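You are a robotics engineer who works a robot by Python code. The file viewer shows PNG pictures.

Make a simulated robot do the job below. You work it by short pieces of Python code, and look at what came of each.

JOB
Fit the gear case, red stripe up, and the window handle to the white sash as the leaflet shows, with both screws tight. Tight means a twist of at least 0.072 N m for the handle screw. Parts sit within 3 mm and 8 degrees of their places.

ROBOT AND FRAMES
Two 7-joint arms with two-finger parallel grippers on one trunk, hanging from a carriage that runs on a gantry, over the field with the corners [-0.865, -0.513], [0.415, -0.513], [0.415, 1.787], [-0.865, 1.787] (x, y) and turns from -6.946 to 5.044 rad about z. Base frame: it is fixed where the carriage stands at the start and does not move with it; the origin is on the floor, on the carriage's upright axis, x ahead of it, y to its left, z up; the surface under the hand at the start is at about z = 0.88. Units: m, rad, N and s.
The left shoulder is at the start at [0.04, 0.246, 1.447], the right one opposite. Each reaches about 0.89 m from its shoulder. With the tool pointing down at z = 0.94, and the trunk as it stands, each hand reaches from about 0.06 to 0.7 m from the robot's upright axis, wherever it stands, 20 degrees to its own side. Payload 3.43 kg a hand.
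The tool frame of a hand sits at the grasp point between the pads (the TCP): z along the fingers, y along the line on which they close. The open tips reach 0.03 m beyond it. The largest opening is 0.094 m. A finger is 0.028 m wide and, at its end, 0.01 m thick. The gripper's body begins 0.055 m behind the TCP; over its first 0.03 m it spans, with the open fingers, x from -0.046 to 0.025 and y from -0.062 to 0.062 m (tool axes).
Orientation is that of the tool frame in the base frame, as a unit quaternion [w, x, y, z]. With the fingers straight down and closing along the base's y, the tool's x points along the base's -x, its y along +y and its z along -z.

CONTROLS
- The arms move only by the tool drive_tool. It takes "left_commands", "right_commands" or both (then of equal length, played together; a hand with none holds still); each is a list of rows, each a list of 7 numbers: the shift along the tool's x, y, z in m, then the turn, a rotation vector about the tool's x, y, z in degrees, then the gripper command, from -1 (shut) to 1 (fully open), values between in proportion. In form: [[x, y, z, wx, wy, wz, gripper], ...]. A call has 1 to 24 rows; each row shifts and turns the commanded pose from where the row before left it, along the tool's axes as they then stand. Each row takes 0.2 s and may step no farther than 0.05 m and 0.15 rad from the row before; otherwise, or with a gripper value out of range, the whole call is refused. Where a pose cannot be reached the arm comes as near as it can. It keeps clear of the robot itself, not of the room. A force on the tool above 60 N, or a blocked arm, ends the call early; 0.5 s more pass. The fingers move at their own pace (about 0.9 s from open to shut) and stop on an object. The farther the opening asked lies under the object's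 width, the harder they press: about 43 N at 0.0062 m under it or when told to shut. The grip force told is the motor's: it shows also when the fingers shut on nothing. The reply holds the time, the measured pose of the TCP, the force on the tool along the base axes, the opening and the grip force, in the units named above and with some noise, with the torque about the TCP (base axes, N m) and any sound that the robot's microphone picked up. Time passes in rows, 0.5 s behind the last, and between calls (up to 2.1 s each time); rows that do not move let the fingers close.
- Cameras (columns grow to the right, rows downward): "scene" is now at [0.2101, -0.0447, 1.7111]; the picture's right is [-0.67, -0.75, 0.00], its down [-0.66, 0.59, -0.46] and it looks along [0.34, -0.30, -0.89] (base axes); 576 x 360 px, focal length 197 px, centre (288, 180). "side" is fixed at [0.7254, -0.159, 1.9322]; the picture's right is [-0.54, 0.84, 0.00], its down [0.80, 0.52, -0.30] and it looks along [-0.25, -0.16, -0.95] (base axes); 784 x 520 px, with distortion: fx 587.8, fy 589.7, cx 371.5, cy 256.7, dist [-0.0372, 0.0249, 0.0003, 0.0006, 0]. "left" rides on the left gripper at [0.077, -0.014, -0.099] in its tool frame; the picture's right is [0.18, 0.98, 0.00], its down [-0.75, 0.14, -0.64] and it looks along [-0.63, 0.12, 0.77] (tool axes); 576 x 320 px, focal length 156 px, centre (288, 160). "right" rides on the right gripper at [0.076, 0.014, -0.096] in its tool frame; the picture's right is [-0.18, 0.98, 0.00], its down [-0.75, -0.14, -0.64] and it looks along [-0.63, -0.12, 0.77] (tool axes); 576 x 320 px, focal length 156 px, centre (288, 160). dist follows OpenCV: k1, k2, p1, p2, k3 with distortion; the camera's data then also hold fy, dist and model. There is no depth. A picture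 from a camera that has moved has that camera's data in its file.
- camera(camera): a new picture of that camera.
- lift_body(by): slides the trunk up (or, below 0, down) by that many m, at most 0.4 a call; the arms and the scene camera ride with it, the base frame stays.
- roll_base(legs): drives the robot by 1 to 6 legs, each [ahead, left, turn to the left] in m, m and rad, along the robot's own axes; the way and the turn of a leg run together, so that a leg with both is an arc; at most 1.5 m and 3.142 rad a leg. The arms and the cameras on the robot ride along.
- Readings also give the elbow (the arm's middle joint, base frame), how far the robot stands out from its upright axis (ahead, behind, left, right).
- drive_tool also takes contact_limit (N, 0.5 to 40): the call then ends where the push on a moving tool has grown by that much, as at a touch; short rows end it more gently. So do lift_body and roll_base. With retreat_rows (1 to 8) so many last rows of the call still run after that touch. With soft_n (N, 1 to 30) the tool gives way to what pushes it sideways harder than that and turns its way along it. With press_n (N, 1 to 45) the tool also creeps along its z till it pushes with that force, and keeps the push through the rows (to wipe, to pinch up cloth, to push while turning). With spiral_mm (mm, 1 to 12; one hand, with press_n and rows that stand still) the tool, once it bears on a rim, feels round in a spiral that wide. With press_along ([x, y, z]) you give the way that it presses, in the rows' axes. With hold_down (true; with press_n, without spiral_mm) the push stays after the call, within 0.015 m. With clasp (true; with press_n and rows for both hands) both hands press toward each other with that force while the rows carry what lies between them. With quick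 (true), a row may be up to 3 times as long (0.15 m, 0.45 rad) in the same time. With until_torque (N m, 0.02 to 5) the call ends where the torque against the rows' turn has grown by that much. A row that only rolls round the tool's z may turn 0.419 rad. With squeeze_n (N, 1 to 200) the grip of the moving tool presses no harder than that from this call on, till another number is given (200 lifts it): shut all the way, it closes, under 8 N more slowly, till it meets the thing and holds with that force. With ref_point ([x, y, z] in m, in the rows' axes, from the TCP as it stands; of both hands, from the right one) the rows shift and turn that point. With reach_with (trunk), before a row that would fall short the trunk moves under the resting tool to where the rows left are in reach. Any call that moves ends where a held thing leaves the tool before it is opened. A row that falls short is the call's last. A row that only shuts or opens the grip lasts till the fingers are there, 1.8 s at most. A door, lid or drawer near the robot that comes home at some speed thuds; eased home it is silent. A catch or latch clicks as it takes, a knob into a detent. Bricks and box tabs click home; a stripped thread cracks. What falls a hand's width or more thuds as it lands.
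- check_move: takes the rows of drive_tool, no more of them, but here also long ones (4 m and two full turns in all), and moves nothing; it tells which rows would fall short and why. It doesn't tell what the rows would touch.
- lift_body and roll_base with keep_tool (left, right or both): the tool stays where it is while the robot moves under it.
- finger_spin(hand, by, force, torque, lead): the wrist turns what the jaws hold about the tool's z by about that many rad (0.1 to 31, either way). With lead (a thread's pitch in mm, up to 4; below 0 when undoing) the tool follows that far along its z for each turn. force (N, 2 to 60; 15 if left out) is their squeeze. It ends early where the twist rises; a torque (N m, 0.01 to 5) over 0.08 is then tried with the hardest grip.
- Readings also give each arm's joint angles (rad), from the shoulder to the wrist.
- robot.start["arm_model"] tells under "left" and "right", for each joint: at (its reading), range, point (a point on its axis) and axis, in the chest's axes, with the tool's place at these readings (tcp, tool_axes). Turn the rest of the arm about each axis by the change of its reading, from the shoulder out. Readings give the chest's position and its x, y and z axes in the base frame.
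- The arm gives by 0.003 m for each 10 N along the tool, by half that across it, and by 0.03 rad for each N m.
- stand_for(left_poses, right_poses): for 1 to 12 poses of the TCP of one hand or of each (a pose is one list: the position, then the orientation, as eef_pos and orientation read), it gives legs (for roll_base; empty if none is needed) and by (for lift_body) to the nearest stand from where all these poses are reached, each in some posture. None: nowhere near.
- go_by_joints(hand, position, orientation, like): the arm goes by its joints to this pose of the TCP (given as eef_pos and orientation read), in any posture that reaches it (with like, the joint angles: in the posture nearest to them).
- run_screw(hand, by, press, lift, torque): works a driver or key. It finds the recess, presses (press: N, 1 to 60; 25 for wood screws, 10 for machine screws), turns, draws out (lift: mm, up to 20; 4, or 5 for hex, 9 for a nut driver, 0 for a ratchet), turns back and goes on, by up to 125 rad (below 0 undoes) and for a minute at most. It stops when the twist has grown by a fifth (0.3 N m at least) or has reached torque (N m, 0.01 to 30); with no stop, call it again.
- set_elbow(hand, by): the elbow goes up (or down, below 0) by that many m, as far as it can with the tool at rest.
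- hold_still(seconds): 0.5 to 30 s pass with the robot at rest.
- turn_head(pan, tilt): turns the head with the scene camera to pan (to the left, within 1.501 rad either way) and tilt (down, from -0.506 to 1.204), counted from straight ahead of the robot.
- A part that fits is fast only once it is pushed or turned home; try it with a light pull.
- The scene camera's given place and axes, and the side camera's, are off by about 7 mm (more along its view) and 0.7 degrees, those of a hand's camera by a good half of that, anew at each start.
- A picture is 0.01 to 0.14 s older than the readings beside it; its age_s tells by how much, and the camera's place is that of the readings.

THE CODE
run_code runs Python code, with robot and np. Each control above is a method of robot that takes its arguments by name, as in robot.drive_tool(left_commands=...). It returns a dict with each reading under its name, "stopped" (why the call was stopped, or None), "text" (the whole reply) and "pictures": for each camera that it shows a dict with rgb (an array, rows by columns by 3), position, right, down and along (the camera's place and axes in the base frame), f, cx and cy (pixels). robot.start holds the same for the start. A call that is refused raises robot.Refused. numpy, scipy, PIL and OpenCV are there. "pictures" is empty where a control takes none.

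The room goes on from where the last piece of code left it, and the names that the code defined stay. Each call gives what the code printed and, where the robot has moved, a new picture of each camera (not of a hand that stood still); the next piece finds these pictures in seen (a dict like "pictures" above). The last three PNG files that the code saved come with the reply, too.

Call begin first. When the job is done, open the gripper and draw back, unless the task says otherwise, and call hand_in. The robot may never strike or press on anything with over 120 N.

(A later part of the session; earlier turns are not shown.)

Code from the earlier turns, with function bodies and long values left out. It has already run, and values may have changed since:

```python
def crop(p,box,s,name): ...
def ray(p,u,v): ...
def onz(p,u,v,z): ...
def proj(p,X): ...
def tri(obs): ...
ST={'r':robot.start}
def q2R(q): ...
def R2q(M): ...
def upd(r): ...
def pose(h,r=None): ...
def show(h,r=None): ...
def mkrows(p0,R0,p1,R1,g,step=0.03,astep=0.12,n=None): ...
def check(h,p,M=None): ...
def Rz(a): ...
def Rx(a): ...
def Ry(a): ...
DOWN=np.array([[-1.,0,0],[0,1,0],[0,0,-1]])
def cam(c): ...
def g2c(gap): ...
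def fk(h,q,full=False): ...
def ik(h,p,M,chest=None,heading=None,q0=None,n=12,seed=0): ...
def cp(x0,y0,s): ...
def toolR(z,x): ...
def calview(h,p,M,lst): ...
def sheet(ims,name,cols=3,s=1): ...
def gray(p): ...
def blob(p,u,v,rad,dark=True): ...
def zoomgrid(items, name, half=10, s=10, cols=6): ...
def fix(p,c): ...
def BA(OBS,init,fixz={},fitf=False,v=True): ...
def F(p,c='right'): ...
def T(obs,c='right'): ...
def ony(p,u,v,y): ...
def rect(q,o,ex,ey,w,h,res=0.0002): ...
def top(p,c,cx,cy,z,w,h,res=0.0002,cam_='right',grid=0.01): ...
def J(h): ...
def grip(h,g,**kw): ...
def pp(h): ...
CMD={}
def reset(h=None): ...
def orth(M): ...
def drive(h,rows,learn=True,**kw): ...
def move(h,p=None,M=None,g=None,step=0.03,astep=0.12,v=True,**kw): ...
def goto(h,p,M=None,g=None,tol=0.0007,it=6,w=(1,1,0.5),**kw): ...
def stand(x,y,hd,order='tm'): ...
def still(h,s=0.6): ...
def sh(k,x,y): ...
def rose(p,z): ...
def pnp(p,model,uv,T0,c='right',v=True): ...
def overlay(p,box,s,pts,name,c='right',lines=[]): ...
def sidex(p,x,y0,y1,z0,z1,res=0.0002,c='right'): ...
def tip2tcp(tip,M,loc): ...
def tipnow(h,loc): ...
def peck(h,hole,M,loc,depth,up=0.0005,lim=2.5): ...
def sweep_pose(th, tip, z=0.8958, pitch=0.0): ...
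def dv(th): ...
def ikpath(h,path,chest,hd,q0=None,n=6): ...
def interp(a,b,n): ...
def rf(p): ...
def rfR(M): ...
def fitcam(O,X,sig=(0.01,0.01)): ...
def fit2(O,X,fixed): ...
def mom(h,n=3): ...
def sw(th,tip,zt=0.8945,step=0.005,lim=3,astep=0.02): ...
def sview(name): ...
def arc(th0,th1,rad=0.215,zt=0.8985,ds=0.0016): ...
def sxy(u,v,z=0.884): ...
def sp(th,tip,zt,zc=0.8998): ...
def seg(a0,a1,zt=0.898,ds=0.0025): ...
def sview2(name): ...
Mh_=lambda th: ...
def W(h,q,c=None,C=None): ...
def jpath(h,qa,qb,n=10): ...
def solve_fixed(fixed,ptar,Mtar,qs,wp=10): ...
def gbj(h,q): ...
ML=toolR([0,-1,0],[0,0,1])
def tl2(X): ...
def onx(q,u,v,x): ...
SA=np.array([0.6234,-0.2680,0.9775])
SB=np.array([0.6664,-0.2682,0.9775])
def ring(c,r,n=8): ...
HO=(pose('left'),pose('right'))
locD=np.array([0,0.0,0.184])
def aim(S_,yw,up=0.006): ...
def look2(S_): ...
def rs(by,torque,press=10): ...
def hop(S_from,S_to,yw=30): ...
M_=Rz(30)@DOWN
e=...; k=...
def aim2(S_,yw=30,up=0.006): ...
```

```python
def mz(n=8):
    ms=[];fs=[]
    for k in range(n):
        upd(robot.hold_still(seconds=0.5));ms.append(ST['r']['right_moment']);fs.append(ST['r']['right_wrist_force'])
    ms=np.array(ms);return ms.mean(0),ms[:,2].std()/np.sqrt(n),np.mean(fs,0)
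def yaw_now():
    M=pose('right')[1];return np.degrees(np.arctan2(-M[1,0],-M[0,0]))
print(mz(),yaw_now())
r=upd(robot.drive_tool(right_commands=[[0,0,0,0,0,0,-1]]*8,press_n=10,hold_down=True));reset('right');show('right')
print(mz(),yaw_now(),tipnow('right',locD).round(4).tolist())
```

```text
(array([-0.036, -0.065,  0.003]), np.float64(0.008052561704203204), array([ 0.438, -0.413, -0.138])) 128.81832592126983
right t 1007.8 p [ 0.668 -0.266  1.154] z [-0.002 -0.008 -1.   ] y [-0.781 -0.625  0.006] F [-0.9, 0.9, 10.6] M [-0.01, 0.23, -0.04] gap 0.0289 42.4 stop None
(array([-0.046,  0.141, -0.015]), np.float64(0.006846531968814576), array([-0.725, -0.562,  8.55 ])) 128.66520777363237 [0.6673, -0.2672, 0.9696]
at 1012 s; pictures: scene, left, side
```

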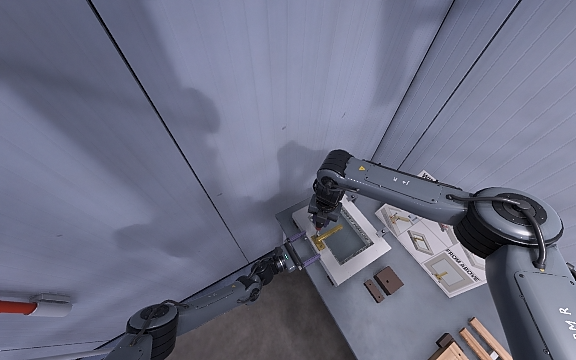

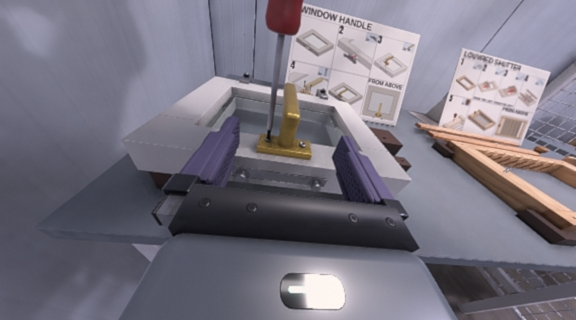

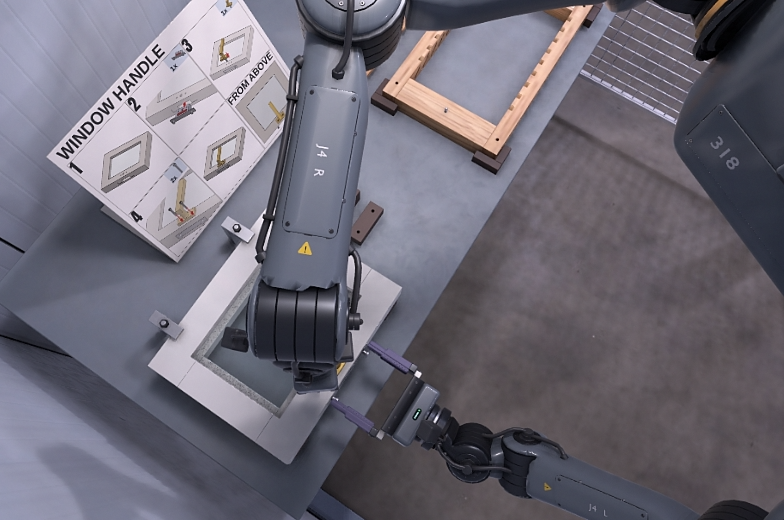

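```python
def creep(maxsteps,target=0.10,dth=2.0,n=6):
    out=[]
    for k in range(maxsteps):
        r=upd(robot.drive_tool(right_commands=[[0,0,0,0,0,dth,-1]]+[[0,0,0,0,0,0,-1]]*2,press_n=10,hold_down=True));reset('right')
        m,s,f=mz(n);snd=[l for l in r['text'].split('\n') if 'sound' in l or 'heard' in l or 'crack' in l]
        print('yaw %.1f Mz %.3f +-%.3f'%(yaw_now(),m[2],s),m[:2],f,'tipz %.4f'%tipnow('right',locD)[2],r['stopped'],snd)
        out.append(m[2])
        if m[2]>=target or r['stopped'] or snd: break
    return out
creep(6);
```

```text
yaw 126.9 Mz 0.040 +-0.005 [0.005 0.128] [-1.083 -0.183  8.367] tipz 0.9697 None []
yaw 125.3 Mz 0.095 +-0.011 [-0.035  0.16 ] [-1.    -0.367  8.083] tipz 0.9697 None []
yaw 123.2 Mz 0.090 +-0.008 [-0.012  0.173] [-0.817  0.133  7.933] tipz 0.9705 None []
yaw 121.3 Mz 0.077 +-0.011 [-0.092  0.157] [-0.8   -0.867 10.033] tipz 0.9688 None []
yaw 119.3 Mz 0.100 +-0.008 [-0.037  0.165] [-0.867 -0.183  9.75 ] tipz 0.9688 None []
yaw 117.2 Mz 0.102 +-0.007 [-0.012  0.097] [-0.517  0.083  8.167] tipz 0.9691 None []
at 1035 s; pictures: scene, right, side
```

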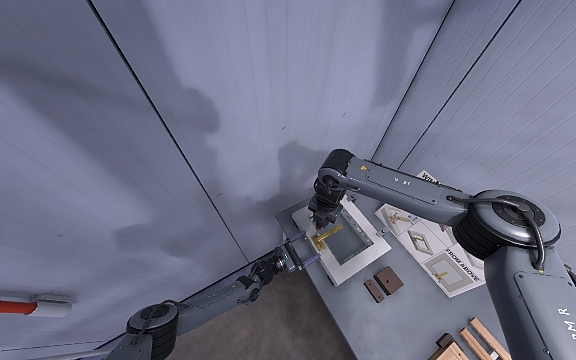

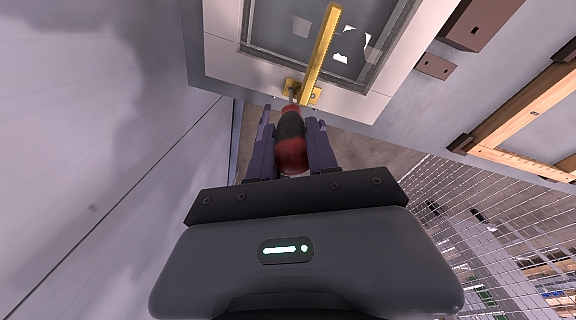

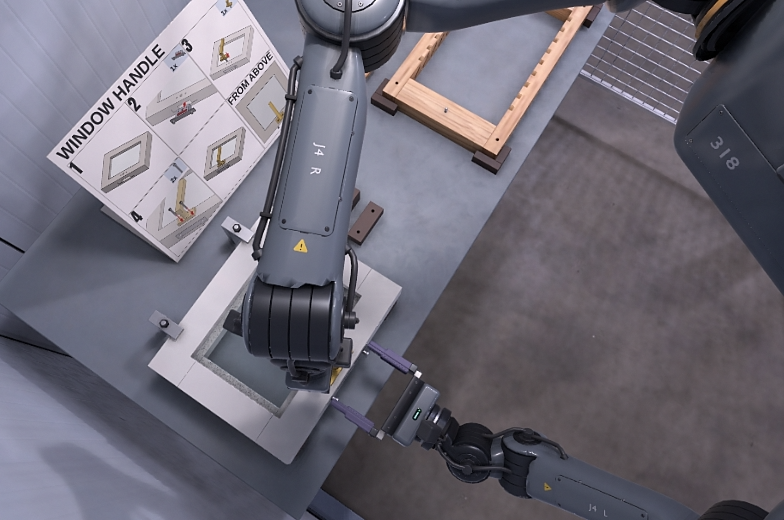

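```python
creep(6,target=0.122,dth=4.0,n=8);
```

```text
yaw 113.3 Mz 0.090 +-0.009 [-0.01   0.131] [-0.838 -0.175  8.75 ] tipz 0.9691 None []
yaw 109.1 Mz 0.094 +-0.007 [-0.042  0.215] [-0.838 -0.162 10.237] tipz 0.9709 None []
yaw 105.4 Mz 0.121 +-0.006 [-0.045  0.141] [-1.162 -0.375 10.075] tipz 0.9709 None []
yaw 101.2 Mz 0.130 +-0.013 [-0.002  0.145] [-1.075  0.237  9.787] tipz 0.9709 None []
at 1055 s; pictures: scene, right, side
```

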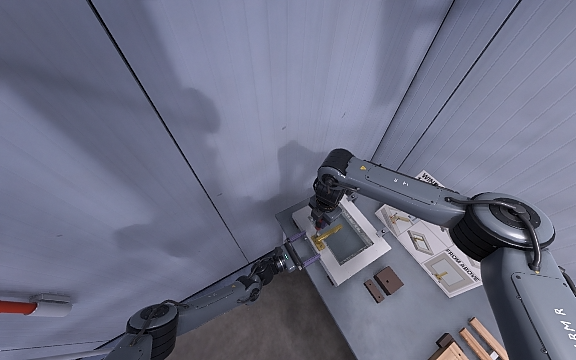

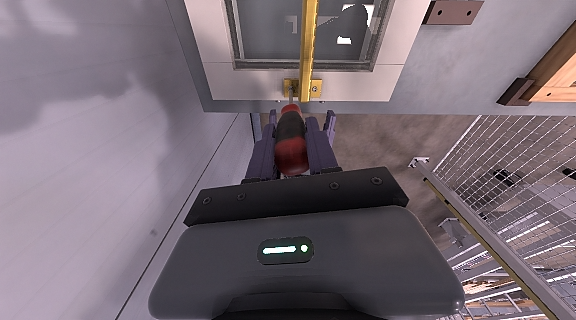

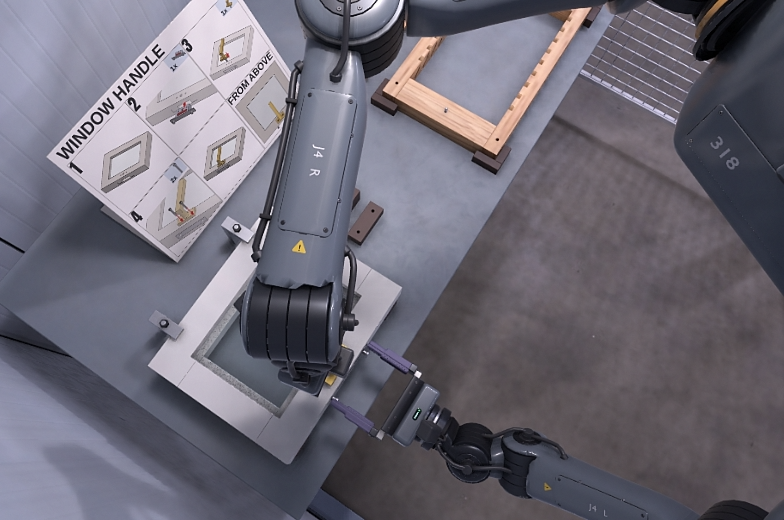

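```python
def unload():
    r=upd(robot.drive_tool(right_commands=[[0,0,0,0,0,-1.5,-1]]+[[0,0,-0.003,0,0,0,-1]]*4));reset('right');show('right');print(tipnow('right',locD).round(4).tolist())
unload()
hop(SB,SA)
aim2(SA+[0,0.0002,-0.004])
rs(12,0.11)
look2(SA);
```

```text
right t 1056.4 p [ 0.667 -0.267  1.159] z [-0.004 -0.005 -1.   ] y [-0.977 -0.215  0.005] F [-0.9, 0.8, -1.0] M [-0.02, 0.0, 0.01] gap 0.0288 43.6 stop None
[0.666, -0.2674, 0.9753]
right t 1063.8 p [ 0.623 -0.267  1.175] z [ 0.002 -0.001 -1.   ] y [-0.499  0.867 -0.002] F [0.1, -0.9, -0.6] M [0.0, 0.0, 0.01] gap 0.0288 43.0 stop None
aim err [0.0005, 0.0, 0.0016] 2
right [ 1.72  0.45 -2.02  1.66 -1.18  0.1   1.74] elbow [0.3868, -0.3967, 1.5373] []
['time_s: 1097.5', 'right_eef_pos: [0.6233, -0.2675, 1.1536]', 'right_orientation: [0.002, -0.069, 0.998, 0.001]', 'right_wrist_force: [-0.1, 0.3, -0.5]', 'right_moment: [-0.01, -0.04, 0.01]', 'right_finger_gap: 0.0288', 'right_finger_force: 42.7', 'right_joint angles: [1.447, 0.503, -1.639, 1.59, -1.442, -0.112, 2.004]', 'right_elbow: [0.3756, -0.4051, 1.4591]', 'turned: 2.059', 'stopped: the twist has grown'] the twist has grown
tip [0.624, -0.2671, 0.9696]
at 1097 s; pictures: scene, right, left, side, b.png, a.png
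```

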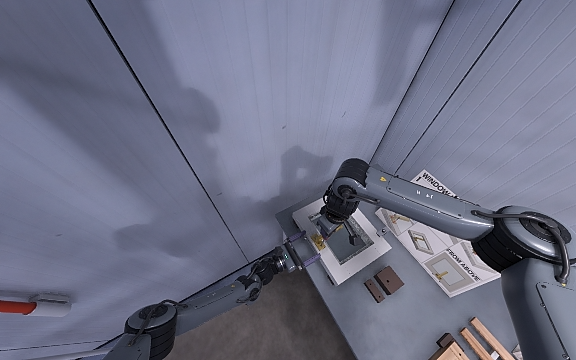

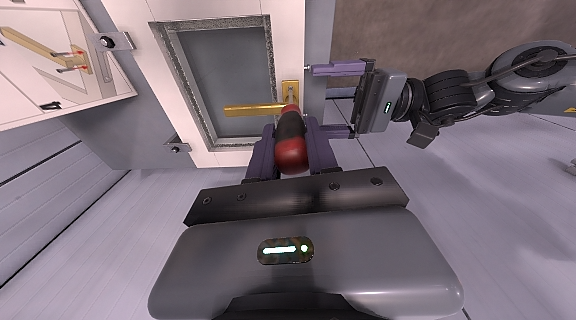

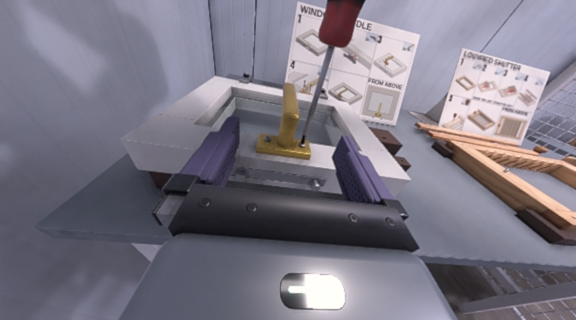

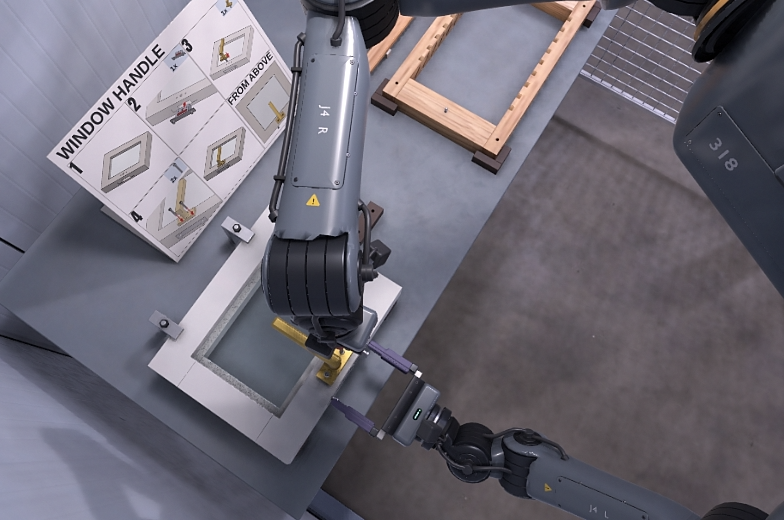

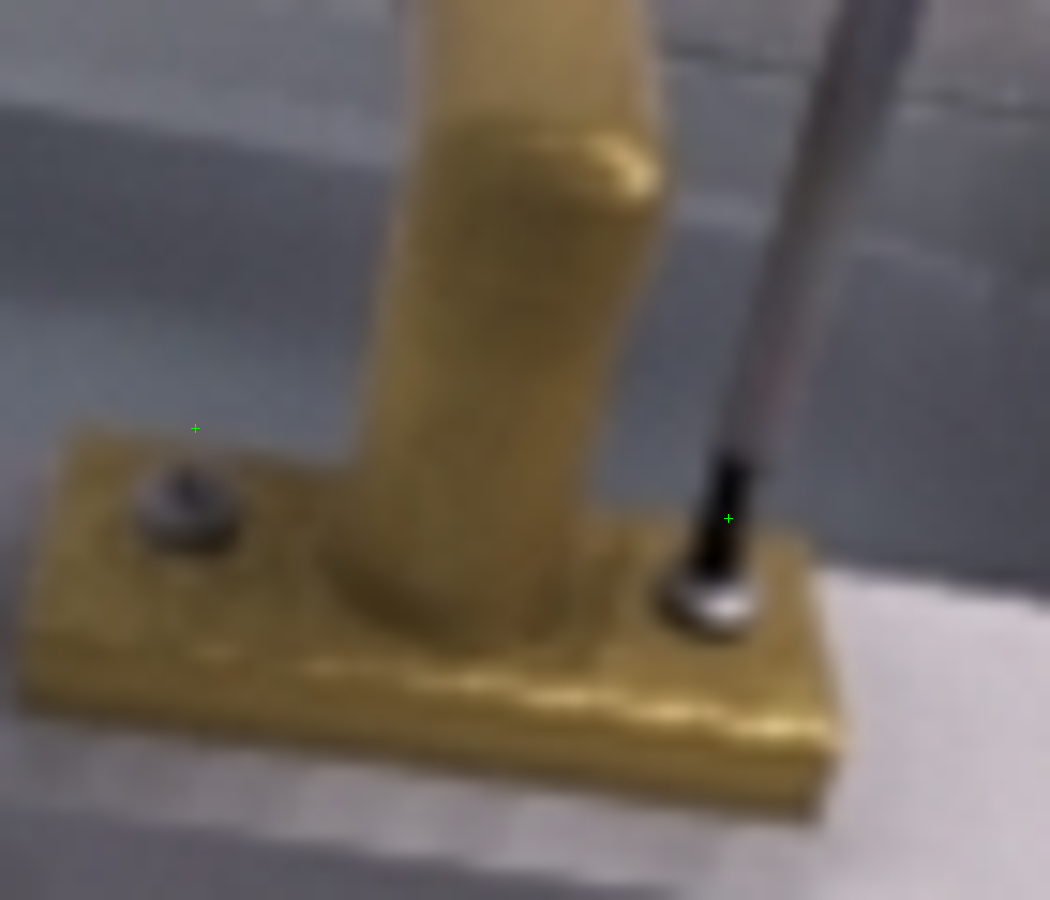

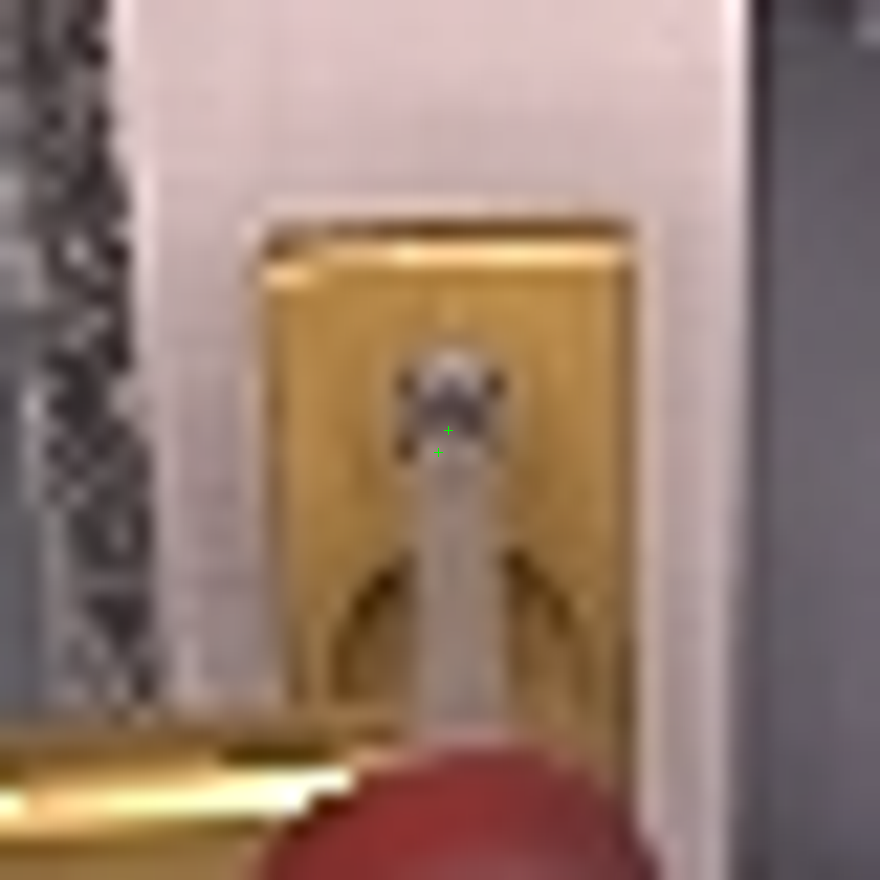

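```python
r=upd(robot.drive_tool(right_commands=[[0,0,0,0,0,0,-1]]*8,press_n=10,hold_down=True));reset('right');show('right')
print(mz(),yaw_now(),tipnow('right',locD).round(4).tolist())
o=creep(3,target=0.12,dth=2.0,n=8)
if o[-1]<0.12: o=creep(7,target=0.12,dth=4.0,n=8)
```

```text
right t 1099.2 p [ 0.624 -0.268  1.154] z [-0.     0.002 -1.   ] y [-0.138  0.99   0.002] F [-1.0, 0.5, 9.0] M [0.0, 0.12, 0.0] gap 0.0288 43.1 stop None
(array([0.009, 0.149, 0.009]), np.float64(0.006945659615904021), array([-0.8  ,  0.1  ,  8.775])) 7.910067391706635 [0.6237, -0.2671, 0.9696]
yaw 6.5 Mz 0.090 +-0.008 [0.026 0.13 ] [-0.838 -0.012  9.013] tipz 0.9698 None []
yaw 4.1 Mz 0.114 +-0.009 [0.005 0.118] [-0.6    0.113  8.688] tipz 0.9698 None []
yaw 2.2 Mz 0.096 +-0.007 [0.001 0.087] [-0.262 -0.438  9.713] tipz 0.9698 None []
yaw -1.8 Mz 0.097 +-0.008 [-0.002  0.12 ] [-0.375 -0.012  9.575] tipz 0.9683 None []
yaw -5.6 Mz 0.114 +-0.007 [0.006 0.133] [-0.9    0.025  8.987] tipz 0.9683 None []
yaw -9.9 Mz 0.130 +-0.007 [0.06  0.105] [-0.8    0.287  8.912] tipz 0.9683 None []
at 1132 s; pictures: scene, right, left, side
```

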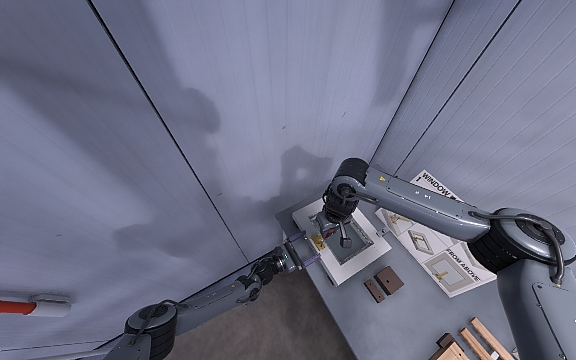

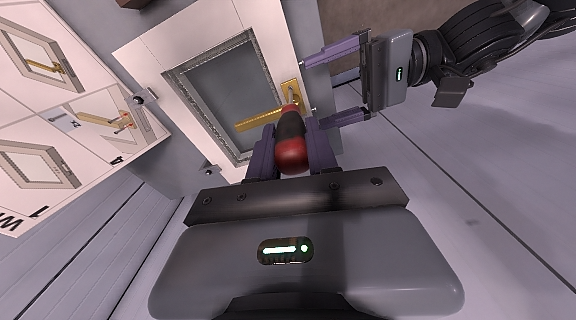

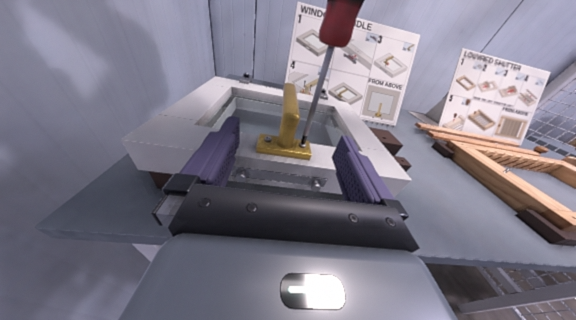

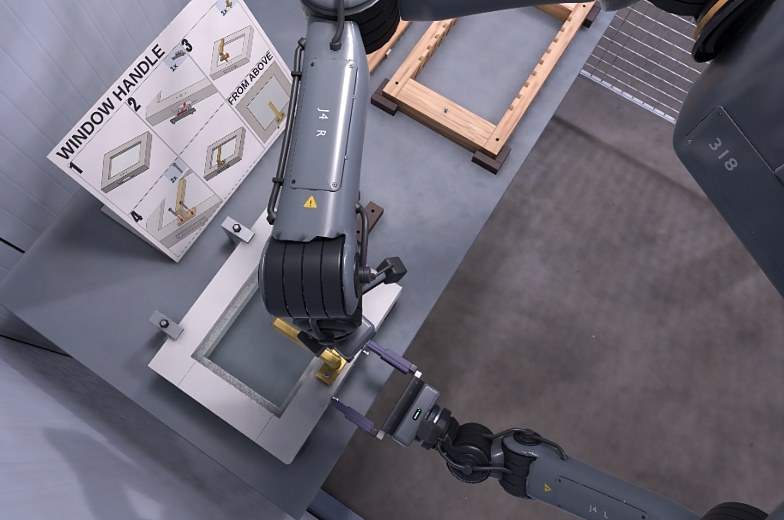

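```python
unload()
hop(SA,SB,yw=104)
aim2(np.array([0.6664,-0.2679,0.9735]),yw=104,up=0.003)
r=upd(robot.drive_tool(right_commands=[[0,0,0,0,0,0,-1]]*14,press_n=10,hold_down=True));reset('right');show('right')
print(mz(),yaw_now(),tipnow('right',locD).round(4).tolist())
look2(SB);
```

```text
right t 1133.9 p [ 0.623 -0.268  1.16 ] z [-0.002  0.002 -1.   ] y [0.148 0.989 0.002] F [0.0, 0.1, -1.5] M [-0.01, -0.02, -0.02] gap 0.0285 43.3 stop None
[0.6224, -0.2673, 0.9764]
right t 1142.2 p [ 0.668 -0.27   1.175] z [ 0.007 -0.001 -1.   ] y [-0.971 -0.24  -0.007] F [0.3, 0.3, -0.8] M [0.0, 0.03, 0.01] gap 0.0285 43.3 stop None
aim err [-0.0004, -0.0007, 0.0012] 0
right [ 1.8   0.29 -2.18  1.5  -1.04  0.25  0.45] elbow [0.4244, -0.3575, 1.5581] []
right t 1146.8 p [ 0.668 -0.268  1.154] z [-0.005  0.004 -1.   ] y [-0.971 -0.239  0.004] F [-0.9, 0.3, 9.1] M [0.05, 0.18, -0.01] gap 0.0285 43.0 stop None
(array([0.068, 0.207, 0.004]), np.float64(0.007692833515681982), array([-1.05 ,  0.237,  9.35 ])) 103.80732853022144 [0.6668, -0.2675, 0.9704]
at 1151 s; pictures: scene, right, side, b.png, a.png
```

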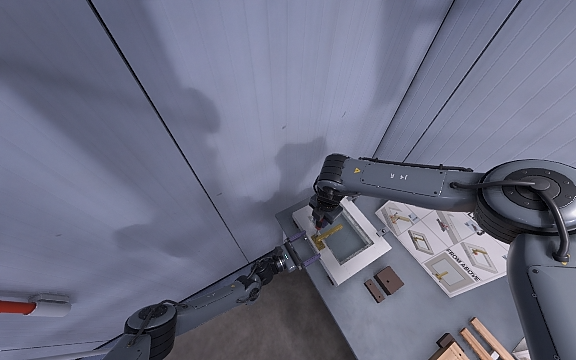

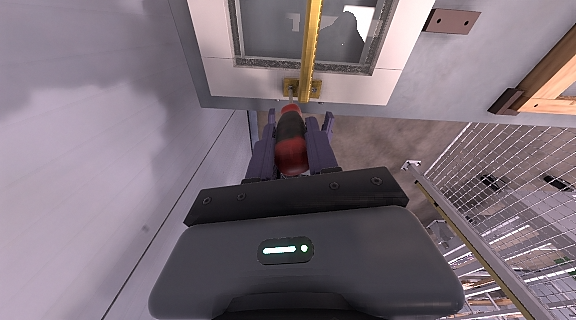

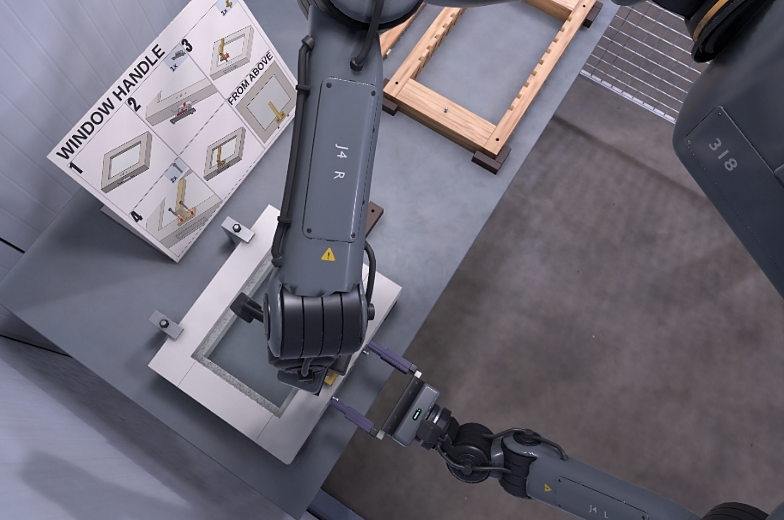

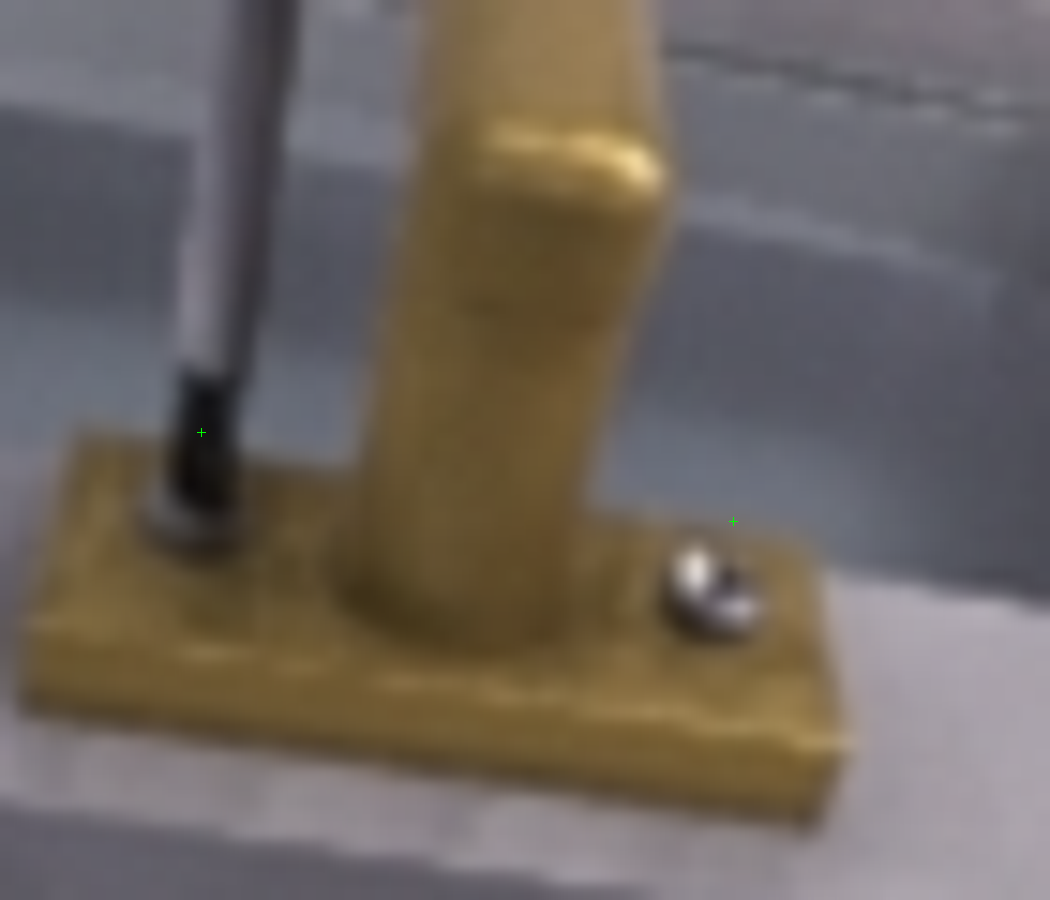

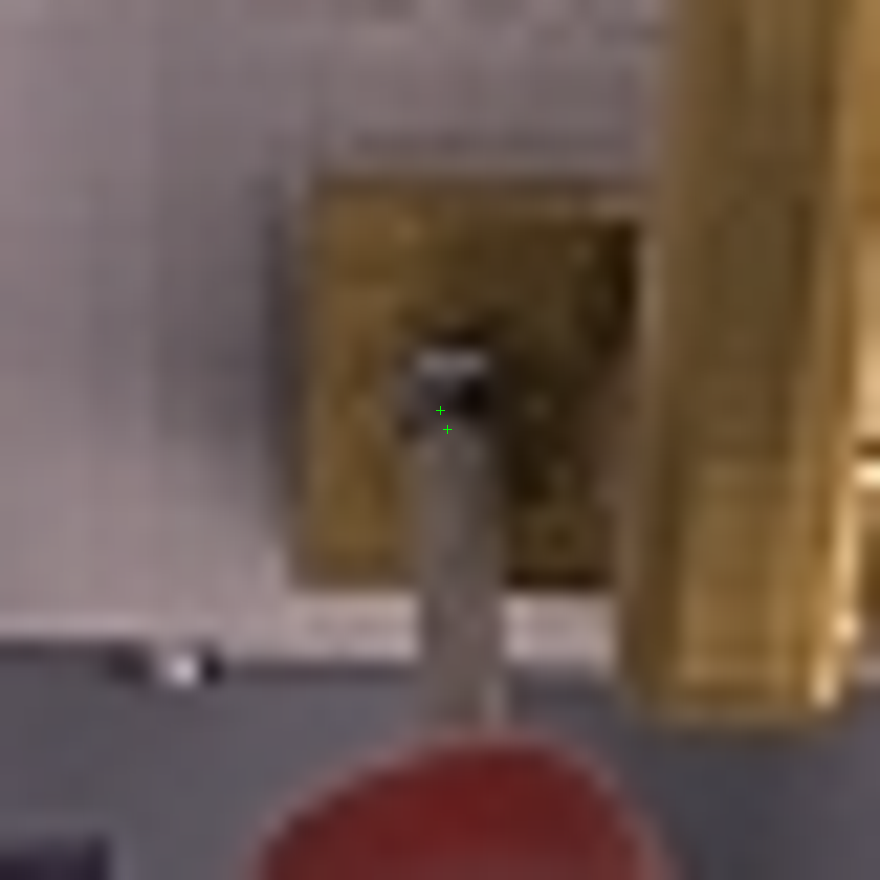

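```python
o=creep(6,target=0.115,dth=2.0,n=8);show('right')
```

```text
yaw 102.0 Mz 0.013 +-0.006 [0.026 0.212] [-1.188  0.113  9.012] tipz 0.9704 None []
yaw 100.1 Mz 0.122 +-0.008 [0.006 0.217] [-1.288  0.112  8.862] tipz 0.9701 None []
right t 1160.7 p [ 0.666 -0.268  1.154] z [-0.004  0.001 -1.   ] y [-0.984 -0.176  0.004] F [-1.4, -0.3, 8.8] M [0.0, 0.25, 0.16] gap 0.0285 42.9 stop None
at 1161 s; pictures: scene, right, side
```

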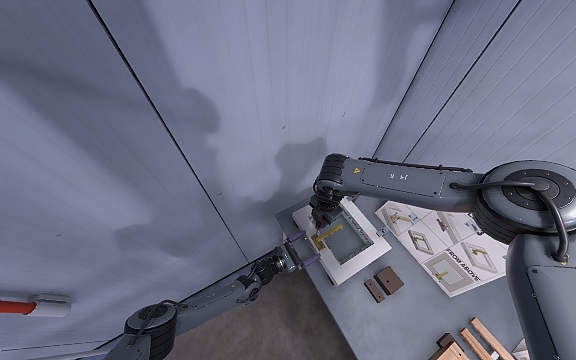

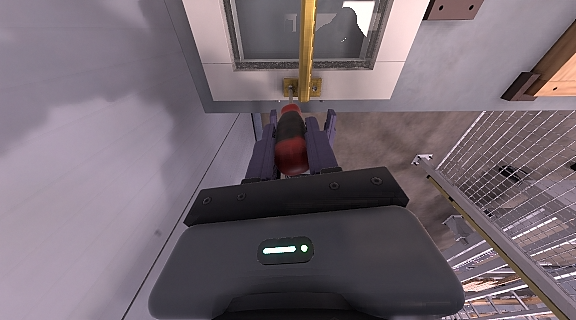

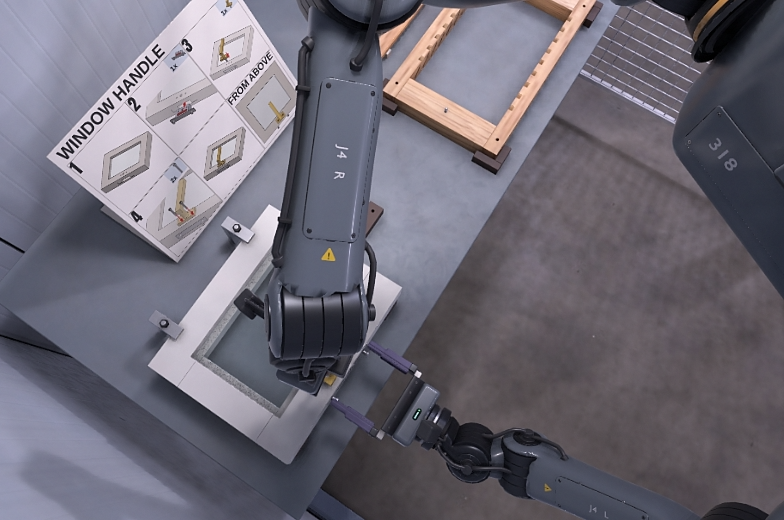

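```python
unload()
move('right',CMD['right'][0]+[0,0,0.012],step=0.004,v=False)
move('right',tip2tcp(np.r_[SB[:2],1.07],Rz(110)@DOWN,locD),Rz(110)@DOWN,step=0.015)
pl=cam('left');crop(pl,(225,75,345,195),8,'b.png')
move('left',[0.645,-0.10,1.03],ML,g=g2c(0.06))
move('left',[0.638,0.169,1.097],Rz(22)@ML);J('left')
move('right',[0.601,-0.085,1.27],Rz(160)@DOWN);J('right')
stand(0.15,0.05,np.radians(-80),order='mt')
upd(robot.lift_body(by=-0.065));reset();show('left');show('right');J('left');J('right');print(ST['r']['chest position'])
```

```text
right t 1161.9 p [ 0.668 -0.269  1.162] z [-0.004  0.001 -1.   ] y [-0.98  -0.201  0.004] F [0.3, 0.4, -0.7] M [-0.01, 0.0, 0.02] gap 0.0285 42.4 stop None
[0.6668, -0.2684, 0.978]
right t 1164.8 p [ 0.667 -0.268  1.253] z [ 0.003  0.    -1.   ] y [-0.94  -0.341 -0.003] F [-0.7, 0.0, -0.7] M [0.02, 0.01, 0.0] gap 0.0285 43.0 stop None
left t 1166.5 p [ 0.646 -0.1    1.029] z [-0.001 -1.    -0.003] y [-1.     0.001 -0.003] F [-0.1, 0.0, -0.5] M [-0.02, -0.02, 0.02] gap 0.06 0.0 stop None
left t 1169.0 p [0.637 0.17  1.096] z [ 0.375 -0.927 -0.   ] y [-0.927 -0.375  0.   ] F [0.5, 1.0, -1.9] M [0.01, 0.01, -0.02] gap 0.06 0.1 stop None
left [ 0.25  1.2  -1.76  1.91  1.11  0.42 -2.34] elbow [0.5926, 0.5459, 1.3517] []
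right t 1171.0 p [ 0.6   -0.086  1.27 ] z [-0.002 -0.002 -1.   ] y [-0.341 -0.94   0.002] F [-0.1, -0.6, -0.3] M [-0.02, 0.0, 0.03] gap 0.0285 43.4 stop None
right [ 2.06  0.12 -1.98  1.92 -1.08  0.34  0.05] elbow [0.437, -0.2943, 1.6491] []
stand [0.1495, 0.0514, -1.391] None [0.148, 0.0482, 1.5002]
left t 1175.9 p [ 0.444 -0.198  1.031] z [-0.476 -0.879  0.004] y [-0.879  0.476  0.002] F [-1.0, 0.7, 0.4] M [0.01, 0.01, -0.01] gap 0.06 0.1 stop None
right t 1175.9 p [ 0.225 -0.334  1.205] z [-0.003 -0.    -1.   ] y [-0.942 -0.336  0.003] F [0.0, 0.1, -1.4] M [-0.03, -0.02, 0.0] gap 0.0285 43.6 stop None
left [ 0.25  1.21 -1.76  1.91  1.11  0.42 -2.34] elbow [0.707, 0.0756, 1.2905] []
right [ 2.06  0.12 -1.98  1.92 -1.09  0.34  0.05] elbow [-0.0433, -0.3395, 1.5819] []
[0.1484, 0.0476, 1.4345]
at 1176 s; pictures: scene, right, left, side, b.png
```

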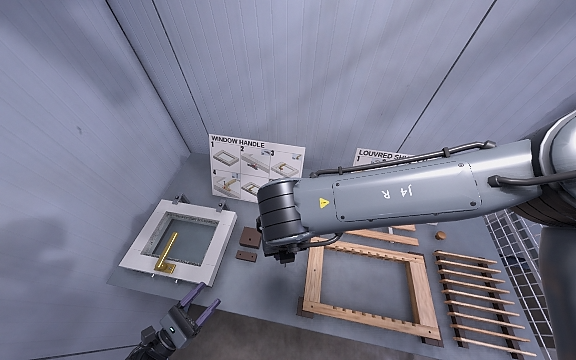

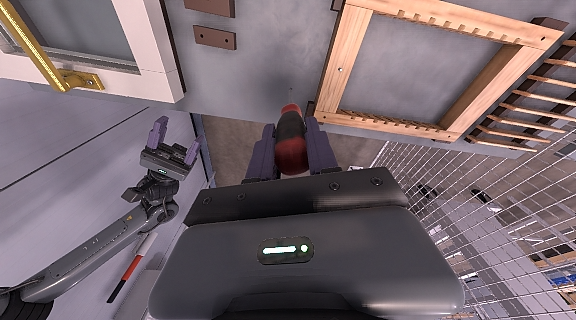

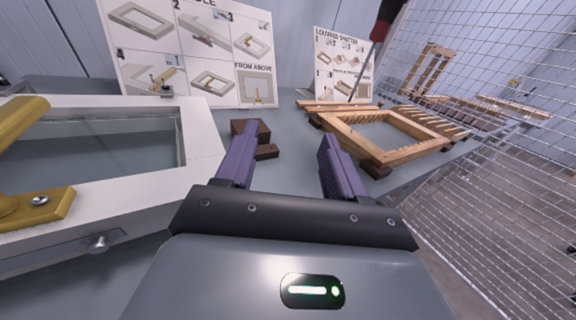

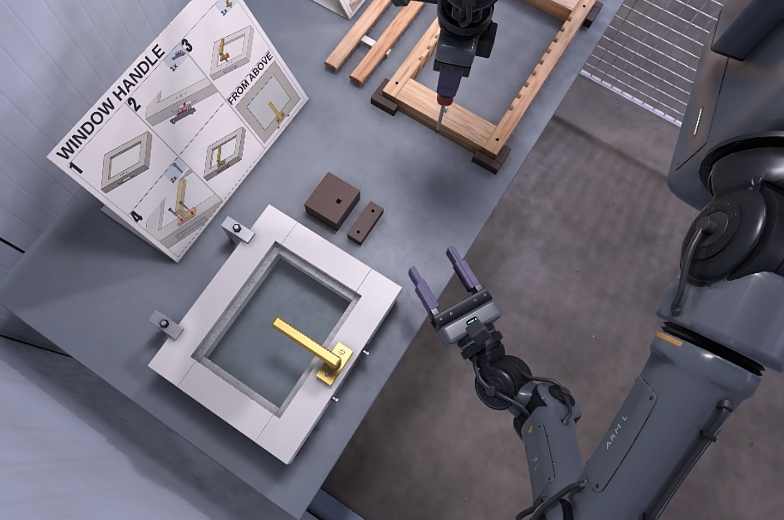

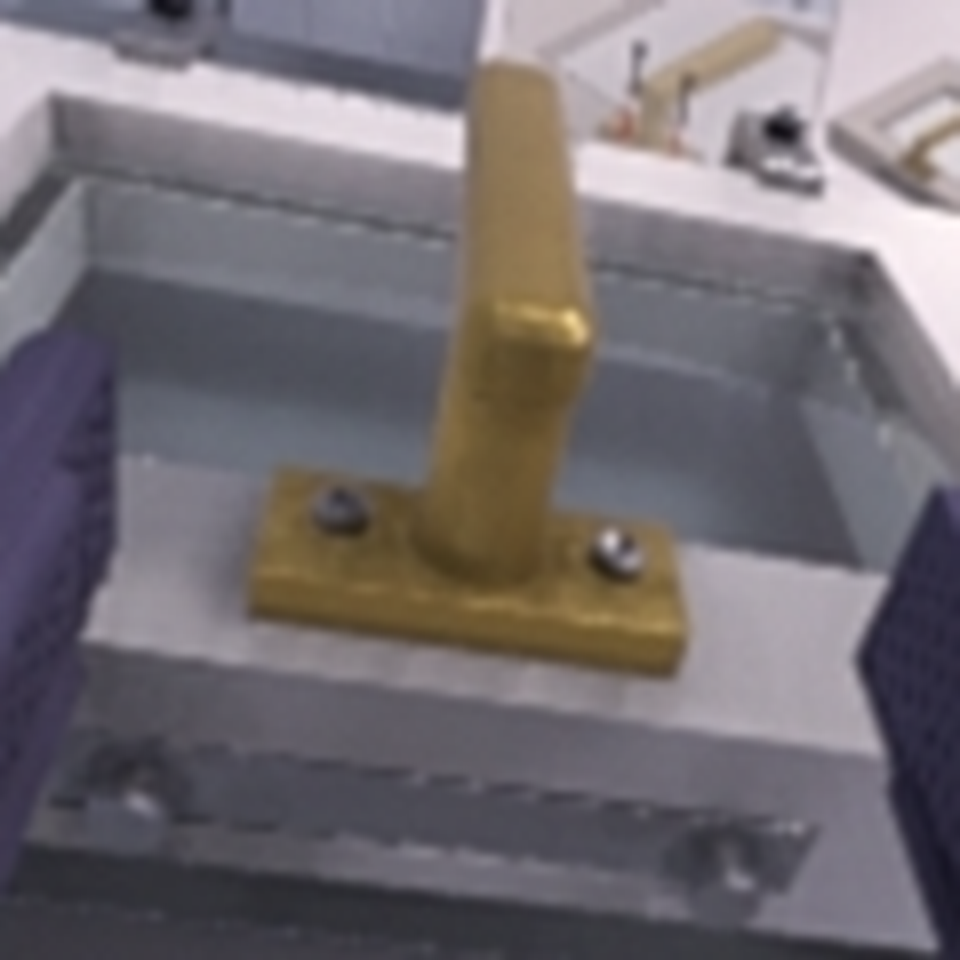

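```python
(pLh,MLh),(pRh,MRh)=HO
move('left',pLh-MLh[:,2]*0.08,MLh);J('left')
move('right',[0.28,-0.32,1.17],Rz(45)@DOWN);J('right')
goto('right',pRh,MRh,tol=0.001);J('right')
move('left',pLh-MLh[:,2]*0.03,MLh,step=0.01,contact_limit=3)
goto('left',pLh,MLh,step=0.005,contact_limit=3,tol=0.001)
p=cam('right');crop(p,(240,70,360,190),8,'a.png')
pl=cam('left');crop(pl,(220,0,400,200),5,'b.png')
```

```text
left t 1177.1 p [ 0.389 -0.195  1.103] z [-0.342 -0.937 -0.063] y [-0.939  0.343  0.001] F [1.0, 0.6, 0.2] M [0.02, -0.03, 0.01] gap 0.06 0.0 stop None
left [ 0.21  1.23 -1.78  2.3   1.12  0.15 -2.68] elbow [0.7072, 0.0889, 1.2926] []
right t 1179.4 p [ 0.28  -0.319  1.168] z [-0.003  0.001 -1.   ] y [-0.707  0.707  0.003] F [-0.6, 0.4, -1.3] M [-0.02, -0.02, 0.0] gap 0.0285 43.0 stop None
right [ 1.86 -0.02 -1.87  1.74 -1.22  0.24  1.16] elbow [0.0066, -0.351, 1.5261] []
right t 1185.9 p [ 0.353 -0.29   1.147] z [-0.013  0.004 -1.   ] y [ 0.341  0.94  -0.   ] F [-0.4, 0.2, -1.0] M [0.03, 0.0, 0.04] gap 0.0285 43.2 stop None
right [ 1.77 -0.25 -1.84  1.5  -1.27  0.22  2.28] elbow [0.0808, -0.3259, 1.4954] []
left t 1188.5 p [ 0.371 -0.241  1.102] z [-0.344 -0.937 -0.061] y [-0.939  0.345  0.001] F [-0.5, 0.4, -0.4] M [-0.01, -0.02, 0.03] gap 0.06 0.0 stop None
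left t 1191.7 p [ 0.359 -0.27   1.1  ] z [-0.343 -0.937 -0.062] y [-0.939  0.344  0.002] F [-0.6, -1.3, -0.2] M [0.02, 0.01, 0.03] gap 0.06 0.0 stop None
at 1192 s; pictures: scene, right, left, side, a.png, b.png
```

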